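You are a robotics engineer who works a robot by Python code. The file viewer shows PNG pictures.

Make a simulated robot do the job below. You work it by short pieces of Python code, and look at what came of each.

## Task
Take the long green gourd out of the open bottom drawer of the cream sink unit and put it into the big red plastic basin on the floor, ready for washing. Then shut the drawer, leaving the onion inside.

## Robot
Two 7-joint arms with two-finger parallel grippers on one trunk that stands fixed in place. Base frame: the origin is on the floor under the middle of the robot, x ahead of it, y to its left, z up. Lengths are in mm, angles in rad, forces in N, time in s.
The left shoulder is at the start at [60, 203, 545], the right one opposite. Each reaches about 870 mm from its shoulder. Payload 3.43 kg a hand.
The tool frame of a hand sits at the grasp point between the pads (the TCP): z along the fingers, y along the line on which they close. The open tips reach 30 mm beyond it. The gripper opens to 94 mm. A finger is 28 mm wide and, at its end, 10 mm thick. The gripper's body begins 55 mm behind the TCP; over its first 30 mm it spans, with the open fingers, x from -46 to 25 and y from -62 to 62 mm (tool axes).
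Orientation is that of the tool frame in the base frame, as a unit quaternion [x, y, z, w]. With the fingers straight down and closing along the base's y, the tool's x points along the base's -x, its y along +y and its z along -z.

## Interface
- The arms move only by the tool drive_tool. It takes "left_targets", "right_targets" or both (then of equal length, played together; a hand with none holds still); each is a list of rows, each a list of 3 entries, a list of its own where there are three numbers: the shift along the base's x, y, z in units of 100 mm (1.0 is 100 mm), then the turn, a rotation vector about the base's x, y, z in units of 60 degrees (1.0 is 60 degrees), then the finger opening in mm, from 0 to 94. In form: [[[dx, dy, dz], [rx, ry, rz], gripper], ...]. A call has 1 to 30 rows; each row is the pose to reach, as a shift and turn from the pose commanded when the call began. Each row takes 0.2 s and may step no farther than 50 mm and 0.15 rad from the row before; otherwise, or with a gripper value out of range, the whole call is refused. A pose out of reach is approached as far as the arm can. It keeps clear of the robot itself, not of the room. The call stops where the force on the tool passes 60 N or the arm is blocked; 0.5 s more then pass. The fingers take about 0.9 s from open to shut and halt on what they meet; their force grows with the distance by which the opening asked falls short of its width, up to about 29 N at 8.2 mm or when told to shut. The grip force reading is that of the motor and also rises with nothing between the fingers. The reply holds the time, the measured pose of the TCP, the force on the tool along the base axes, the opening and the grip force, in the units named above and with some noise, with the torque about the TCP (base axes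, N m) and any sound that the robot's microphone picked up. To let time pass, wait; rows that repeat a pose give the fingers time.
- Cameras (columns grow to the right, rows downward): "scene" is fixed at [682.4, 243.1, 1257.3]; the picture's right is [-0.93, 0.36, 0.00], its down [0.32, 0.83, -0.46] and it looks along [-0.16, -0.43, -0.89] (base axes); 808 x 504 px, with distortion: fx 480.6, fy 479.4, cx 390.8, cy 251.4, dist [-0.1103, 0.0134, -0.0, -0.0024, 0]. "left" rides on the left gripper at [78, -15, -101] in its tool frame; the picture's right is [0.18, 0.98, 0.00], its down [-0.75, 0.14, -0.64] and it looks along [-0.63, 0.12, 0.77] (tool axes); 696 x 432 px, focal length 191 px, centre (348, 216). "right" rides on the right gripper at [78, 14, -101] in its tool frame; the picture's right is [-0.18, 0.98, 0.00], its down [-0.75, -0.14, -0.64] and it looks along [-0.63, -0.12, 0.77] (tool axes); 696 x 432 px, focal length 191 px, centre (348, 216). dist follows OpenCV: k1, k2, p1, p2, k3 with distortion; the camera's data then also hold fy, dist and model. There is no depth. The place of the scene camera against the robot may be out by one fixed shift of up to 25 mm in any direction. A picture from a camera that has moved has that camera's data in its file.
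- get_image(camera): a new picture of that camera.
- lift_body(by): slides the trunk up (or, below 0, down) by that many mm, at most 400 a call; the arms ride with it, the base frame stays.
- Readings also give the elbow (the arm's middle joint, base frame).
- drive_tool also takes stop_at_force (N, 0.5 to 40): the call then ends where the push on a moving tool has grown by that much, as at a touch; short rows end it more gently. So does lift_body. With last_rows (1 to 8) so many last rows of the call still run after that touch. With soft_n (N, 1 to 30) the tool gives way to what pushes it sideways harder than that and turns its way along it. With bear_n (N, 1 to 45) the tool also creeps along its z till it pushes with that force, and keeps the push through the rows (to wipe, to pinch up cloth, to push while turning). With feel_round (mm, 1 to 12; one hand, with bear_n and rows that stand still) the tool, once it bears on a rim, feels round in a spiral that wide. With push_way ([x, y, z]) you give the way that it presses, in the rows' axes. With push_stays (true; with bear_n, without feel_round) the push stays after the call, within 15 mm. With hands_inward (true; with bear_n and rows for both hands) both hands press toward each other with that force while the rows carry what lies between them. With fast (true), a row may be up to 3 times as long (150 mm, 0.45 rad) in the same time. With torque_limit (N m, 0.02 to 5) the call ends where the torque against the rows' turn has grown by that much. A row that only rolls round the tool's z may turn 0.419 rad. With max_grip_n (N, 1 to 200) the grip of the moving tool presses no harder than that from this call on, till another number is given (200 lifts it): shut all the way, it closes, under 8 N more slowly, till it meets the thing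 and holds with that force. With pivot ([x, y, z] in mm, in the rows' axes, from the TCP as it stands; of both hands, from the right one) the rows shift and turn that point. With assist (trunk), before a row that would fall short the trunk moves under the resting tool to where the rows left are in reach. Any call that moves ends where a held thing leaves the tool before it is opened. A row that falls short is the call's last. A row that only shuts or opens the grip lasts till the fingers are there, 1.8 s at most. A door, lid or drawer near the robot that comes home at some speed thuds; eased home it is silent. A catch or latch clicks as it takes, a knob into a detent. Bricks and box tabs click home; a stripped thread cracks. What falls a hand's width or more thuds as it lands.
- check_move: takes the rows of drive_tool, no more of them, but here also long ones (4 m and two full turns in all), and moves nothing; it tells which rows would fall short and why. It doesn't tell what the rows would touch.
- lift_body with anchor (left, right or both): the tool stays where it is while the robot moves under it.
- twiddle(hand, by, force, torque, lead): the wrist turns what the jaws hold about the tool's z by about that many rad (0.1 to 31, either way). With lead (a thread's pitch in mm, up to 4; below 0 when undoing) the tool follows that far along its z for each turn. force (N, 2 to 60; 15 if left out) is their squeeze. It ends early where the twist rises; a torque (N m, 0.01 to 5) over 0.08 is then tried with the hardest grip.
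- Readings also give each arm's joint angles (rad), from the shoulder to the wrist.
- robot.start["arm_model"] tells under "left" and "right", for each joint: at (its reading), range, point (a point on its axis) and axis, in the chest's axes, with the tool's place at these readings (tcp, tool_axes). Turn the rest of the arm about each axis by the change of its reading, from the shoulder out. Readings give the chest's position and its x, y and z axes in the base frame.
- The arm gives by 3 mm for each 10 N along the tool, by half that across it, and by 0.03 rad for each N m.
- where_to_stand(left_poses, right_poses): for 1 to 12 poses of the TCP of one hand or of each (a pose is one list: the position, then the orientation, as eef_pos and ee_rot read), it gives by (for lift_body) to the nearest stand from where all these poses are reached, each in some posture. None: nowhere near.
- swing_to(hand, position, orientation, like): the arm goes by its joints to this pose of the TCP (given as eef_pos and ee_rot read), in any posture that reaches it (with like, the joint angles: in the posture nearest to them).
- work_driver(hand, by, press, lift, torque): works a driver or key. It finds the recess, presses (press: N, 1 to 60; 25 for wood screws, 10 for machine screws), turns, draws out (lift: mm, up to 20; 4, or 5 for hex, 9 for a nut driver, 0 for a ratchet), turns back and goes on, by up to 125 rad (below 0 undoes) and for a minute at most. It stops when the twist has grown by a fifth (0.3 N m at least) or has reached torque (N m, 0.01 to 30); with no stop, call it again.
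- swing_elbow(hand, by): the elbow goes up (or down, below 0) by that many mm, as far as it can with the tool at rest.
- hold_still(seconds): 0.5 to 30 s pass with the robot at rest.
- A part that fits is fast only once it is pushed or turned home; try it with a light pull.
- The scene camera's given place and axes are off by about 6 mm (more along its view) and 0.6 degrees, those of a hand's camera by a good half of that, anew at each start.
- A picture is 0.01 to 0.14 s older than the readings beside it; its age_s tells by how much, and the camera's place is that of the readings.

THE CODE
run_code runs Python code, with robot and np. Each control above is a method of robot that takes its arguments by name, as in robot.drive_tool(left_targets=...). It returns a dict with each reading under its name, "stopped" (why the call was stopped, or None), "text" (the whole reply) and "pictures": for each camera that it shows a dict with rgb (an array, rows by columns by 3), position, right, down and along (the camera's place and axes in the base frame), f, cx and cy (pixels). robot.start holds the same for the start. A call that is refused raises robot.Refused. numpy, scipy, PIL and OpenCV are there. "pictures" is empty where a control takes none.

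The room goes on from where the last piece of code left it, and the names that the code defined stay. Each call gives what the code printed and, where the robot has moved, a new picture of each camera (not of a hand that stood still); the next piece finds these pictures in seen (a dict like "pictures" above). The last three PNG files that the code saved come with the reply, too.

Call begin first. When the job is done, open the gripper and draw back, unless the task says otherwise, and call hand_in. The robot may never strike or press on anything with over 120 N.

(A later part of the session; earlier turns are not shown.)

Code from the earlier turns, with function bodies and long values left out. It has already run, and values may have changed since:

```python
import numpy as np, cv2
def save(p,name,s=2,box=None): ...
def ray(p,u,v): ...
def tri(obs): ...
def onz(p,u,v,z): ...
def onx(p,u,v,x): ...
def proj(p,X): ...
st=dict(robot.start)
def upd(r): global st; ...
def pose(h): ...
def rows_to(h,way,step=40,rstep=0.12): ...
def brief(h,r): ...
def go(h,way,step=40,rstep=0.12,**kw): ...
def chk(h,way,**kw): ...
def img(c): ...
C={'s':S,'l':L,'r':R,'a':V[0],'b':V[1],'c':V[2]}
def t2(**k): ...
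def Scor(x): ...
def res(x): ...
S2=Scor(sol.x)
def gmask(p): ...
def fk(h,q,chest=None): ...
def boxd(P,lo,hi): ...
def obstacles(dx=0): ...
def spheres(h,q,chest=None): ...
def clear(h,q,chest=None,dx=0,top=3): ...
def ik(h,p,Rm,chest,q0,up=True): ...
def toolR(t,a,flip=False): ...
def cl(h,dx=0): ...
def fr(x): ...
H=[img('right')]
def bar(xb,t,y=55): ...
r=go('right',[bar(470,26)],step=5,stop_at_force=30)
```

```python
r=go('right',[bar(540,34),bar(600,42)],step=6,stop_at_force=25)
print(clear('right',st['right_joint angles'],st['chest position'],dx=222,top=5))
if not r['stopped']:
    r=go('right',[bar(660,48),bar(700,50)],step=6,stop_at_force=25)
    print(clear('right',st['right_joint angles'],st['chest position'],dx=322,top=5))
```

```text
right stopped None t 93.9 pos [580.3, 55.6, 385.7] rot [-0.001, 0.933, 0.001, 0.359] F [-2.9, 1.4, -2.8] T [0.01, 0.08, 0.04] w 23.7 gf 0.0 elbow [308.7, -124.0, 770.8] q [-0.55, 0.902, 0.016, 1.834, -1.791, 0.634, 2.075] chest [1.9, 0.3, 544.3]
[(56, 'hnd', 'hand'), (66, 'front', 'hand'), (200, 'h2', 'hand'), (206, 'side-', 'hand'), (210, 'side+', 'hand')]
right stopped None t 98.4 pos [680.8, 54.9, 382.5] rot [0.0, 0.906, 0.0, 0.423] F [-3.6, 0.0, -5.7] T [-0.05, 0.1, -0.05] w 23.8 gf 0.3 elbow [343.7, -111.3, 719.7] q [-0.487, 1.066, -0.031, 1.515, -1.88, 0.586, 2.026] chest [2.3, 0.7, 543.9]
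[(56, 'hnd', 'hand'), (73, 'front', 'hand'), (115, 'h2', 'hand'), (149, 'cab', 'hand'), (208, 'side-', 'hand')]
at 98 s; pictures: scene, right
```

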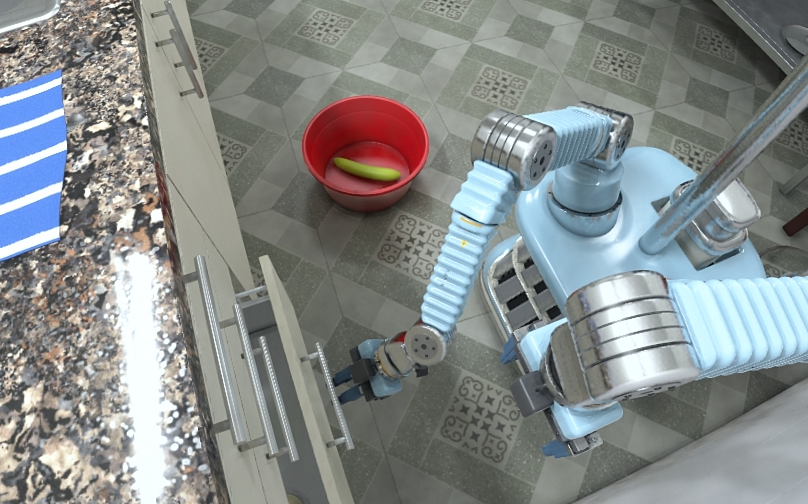

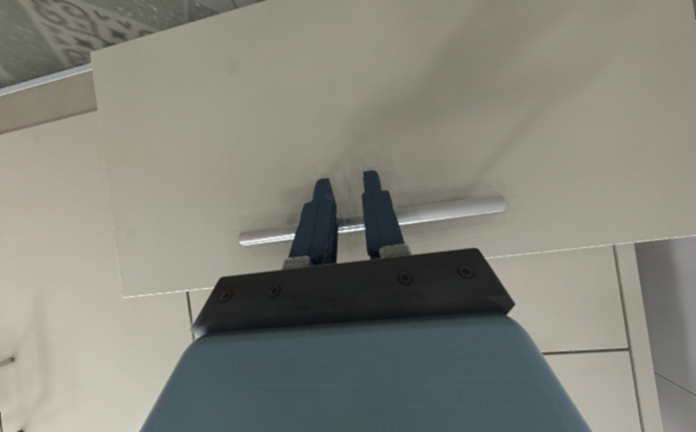

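```python
r=go('right',[bar(760,50)],step=5,stop_at_force=14)
print(clear('right',st['right_joint angles'],st['chest position'],dx=382,top=3))
if not r['stopped']:
    r=go('right',[bar(795,50)],step=2,stop_at_force=12)
    print(r['text'])
    print(clear('right',st['right_joint angles'],st['chest position'],dx=400,top=3))
```

```text
right stopped None t 102.2 pos [743.6, 54.6, 383.8] rot [0.0, 0.907, 0.0, 0.421] F [-0.3, -0.6, -0.8] T [0.01, 0.02, 0.02] w 23.7 gf 0.0 elbow [362.0, -108.9, 679.6] q [-0.419, 1.187, -0.002, 1.204, -1.642, 0.539, 1.679] chest [2.2, 0.7, 543.9]
  >> heard: click
[(56, 'hnd', 'hand'), (61, 'h2', 'hand'), (71, 'front', 'hand')]
right stopped stopped in row 9 (right hand): the force on the tool changed by as much as was asked; the commanded pose now lies on the row's line, as far along as the tool got t 104.8 pos [755.2, 55.7, 383.4] rot [0.0, 0.907, -0.001, 0.421] F [-0.3, 0.0, -1.2] T [0.03, 0.08, -0.02] w 23.7 gf 0.1 elbow [369.2, -108.8, 669.2] q [-0.401, 1.218, 0.016, 1.133, -1.593, 0.541, 1.6] chest [2.3, 0.7, 543.9]
t: 104.8
left_eef_pos: [489.3, 215.9, 759.8]
left_ee_rot: [0.0, 1.0, 0.001, -0.001]
left_force: [0.3, 1.0, 0.4]
left_ft_torque: [0.03, -0.01, 0.02]
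left_grip_width: 93.9
left_grip_force: 0.1
left_joint angles: [-0.34, 0.311, -0.051, 1.101, -0.332, 1.82, 0.223]
left_elbow: [190.5, 270.5, 858.4]
right_eef_pos: [755.2, 55.7, 383.4]
right_ee_rot: [0.0, 0.907, -0.001, 0.421]
right_force: [-0.3, 0.0, -1.2]
right_ft_torque: [0.03, 0.08, -0.02]
right_grip_width: 23.7
right_grip_force: 0.1
right_joint angles: [-0.401, 1.218, 0.016, 1.133, -1.593, 0.541, 1.6]
right_elbow: [369.2, -108.8, 669.2]
right joints allow a turn about the tool's z of: [1.396, -4.538]
trunk travel left (down, up): [-100.0, 150.0]
chest position: [2.3, 0.7, 543.9]
chest axes: [[1.0, 0.0, -0.0031], [0.0, 1.0, -0.0009], [0.0031, 0.0009, 1.0]]
stopped in row 9 (right hand): the force on the tool changed by as much as was asked; the commanded pose now lies on the row's line, as far along as the tool got
[(53, 'h2', 'hand'), (60, 'hnd', 'hand'), (74, 'cab', 'hand')]
at 105 s; pictures: scene, right
```

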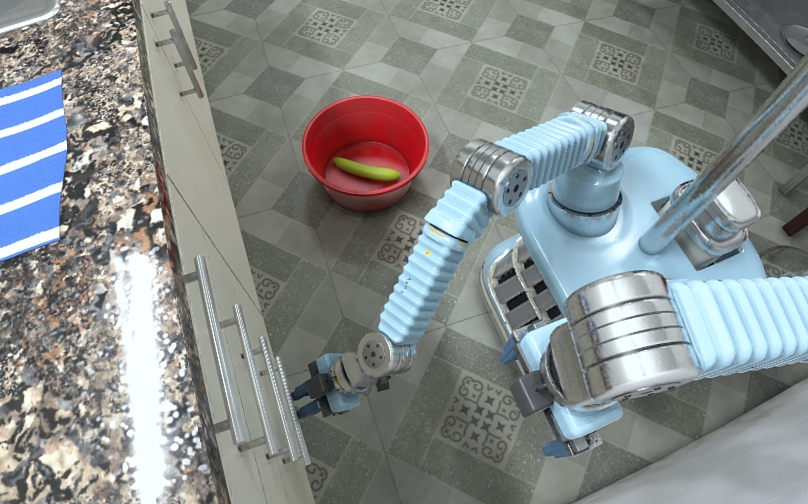

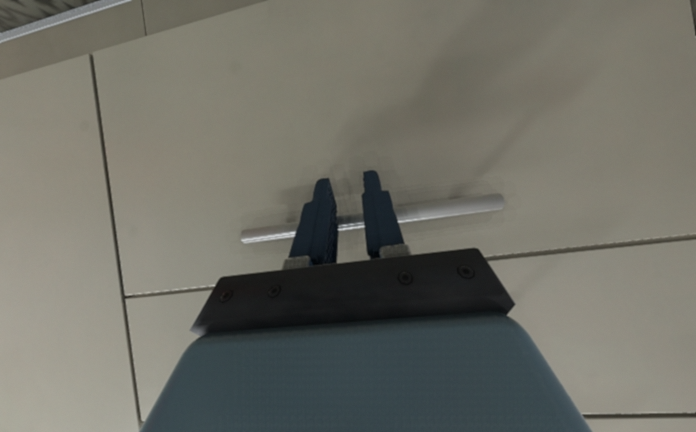

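```python
r=go('right',[([690,50,400],toolR(50,0),24),([600,20,450],toolR(40,0),94)],step=20)
K0=img('right')
r=go('right',[([500,-300,560],toolR(15,0),94)],step=30);cl('right')
r=upd(robot.hold_still(seconds=2))
K1=img('right');save(K0,'k0.png');save(img('scene'),'s.png')
```

```text
right stopped None t 107.4 pos [598.0, 19.6, 452.8] rot [0.001, 0.939, -0.002, 0.344] F [0.4, 0.3, 0.2] T [-0.01, -0.03, 0.02] w 93.7 gf 0.0 elbow [285.7, -166.5, 801.3] q [-0.499, 0.742, 0.03, 1.806, -1.506, 0.606, 1.709] chest [2.0, 0.6, 543.9]
right stopped None t 110.8 pos [500.7, -301.6, 558.5] rot [0.001, 0.991, 0.003, 0.133] F [0.3, -1.0, 0.6] T [0.01, 0.02, 0.03] w 93.7 gf 0.0 elbow [141.9, -327.1, 856.6] q [0.218, 0.138, 0.185, 1.868, -0.449, 0.892, 0.157] chest [0.6, 0.1, 544.7]
clear [(169, 'front', 'hand'), (230, 'side-', 'hand'), (286, 'cab', 'hand'), (286, 'cab2', 'hand')]
at 113 s; pictures: scene, right, k0.png, s.png
```

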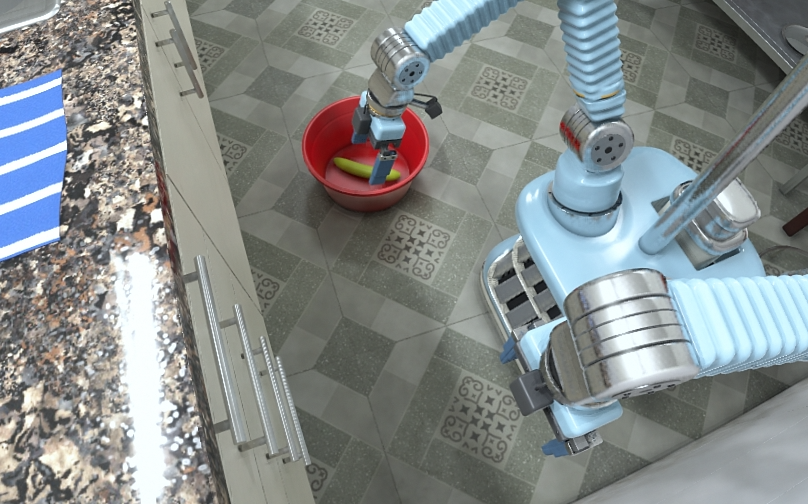

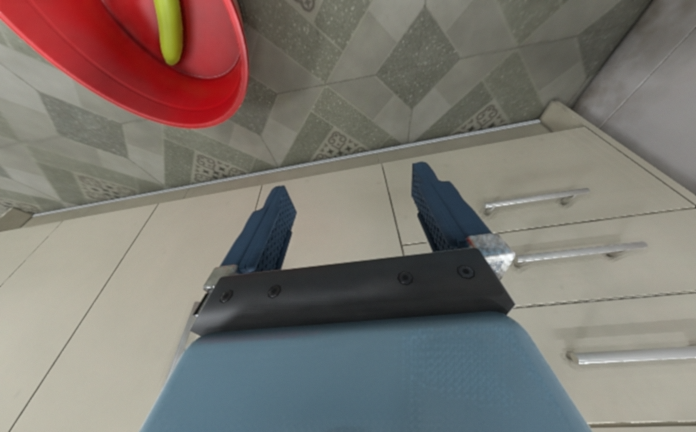

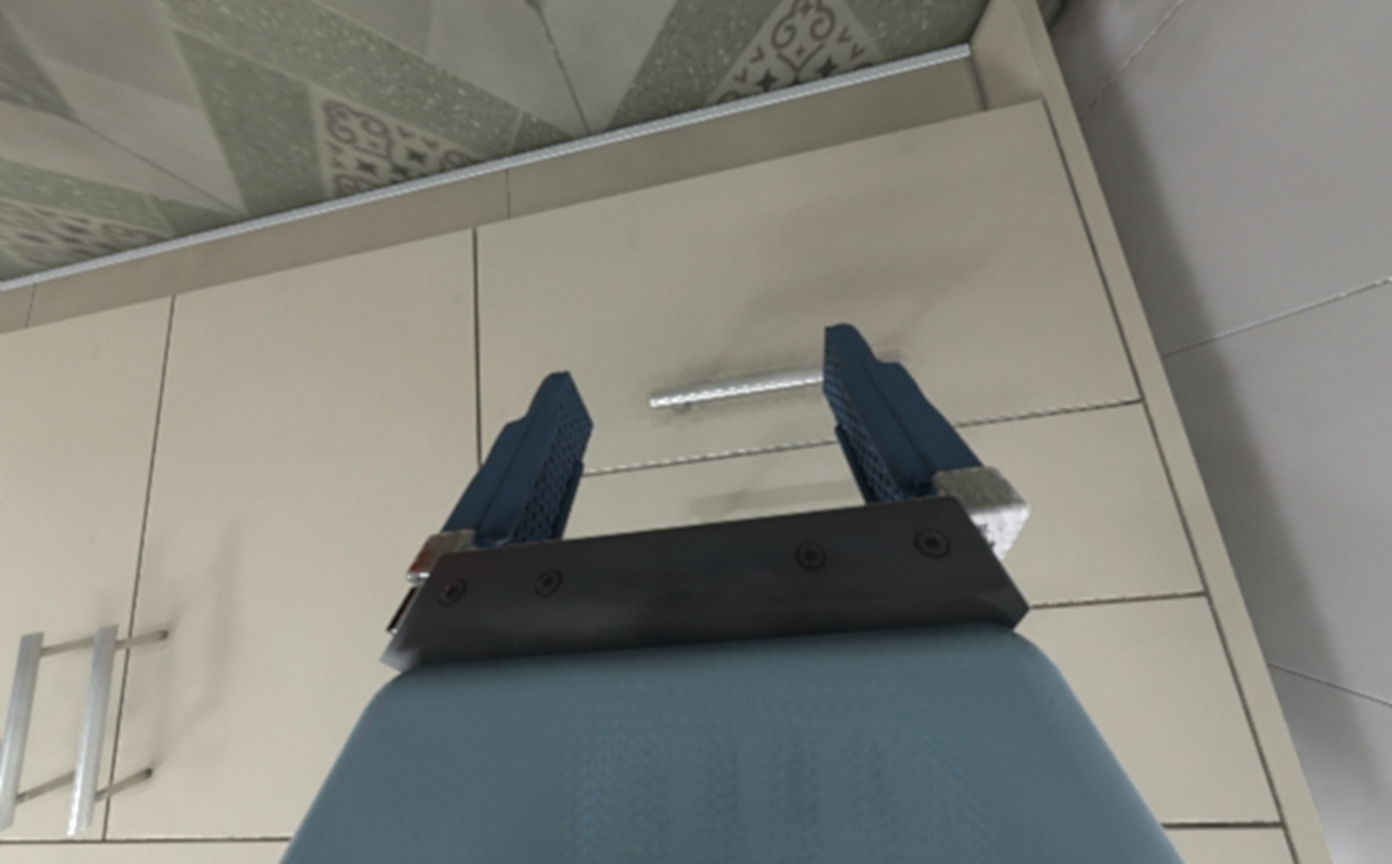

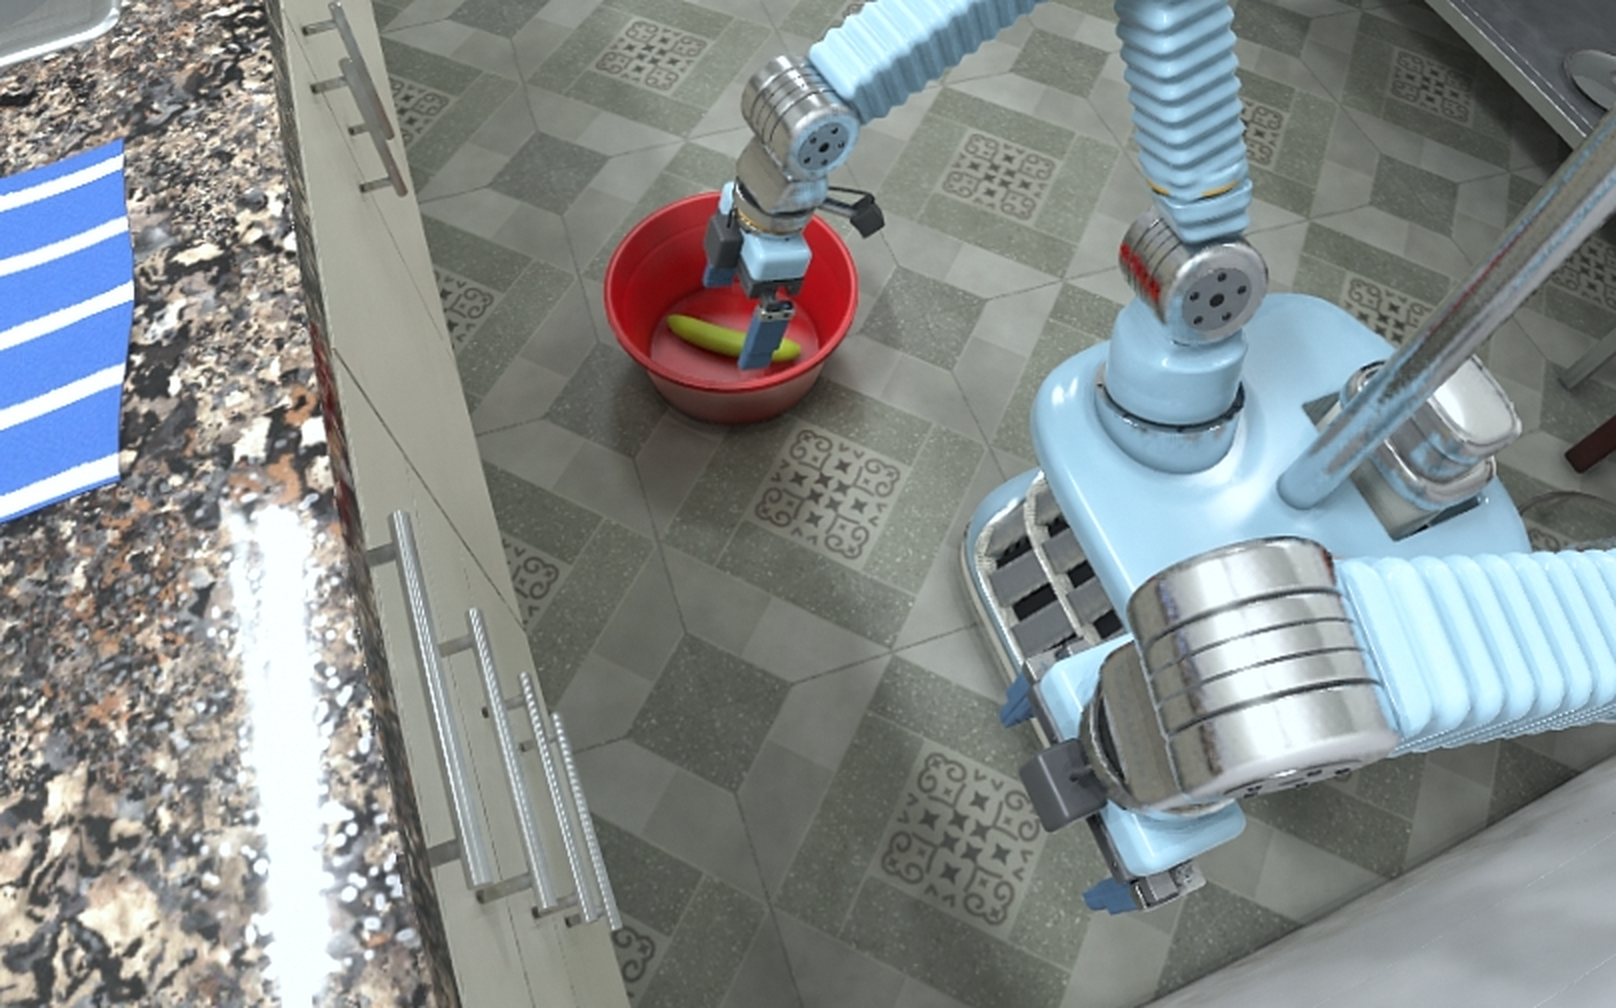

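Request:
hand_in()

```text
Handed in.
```

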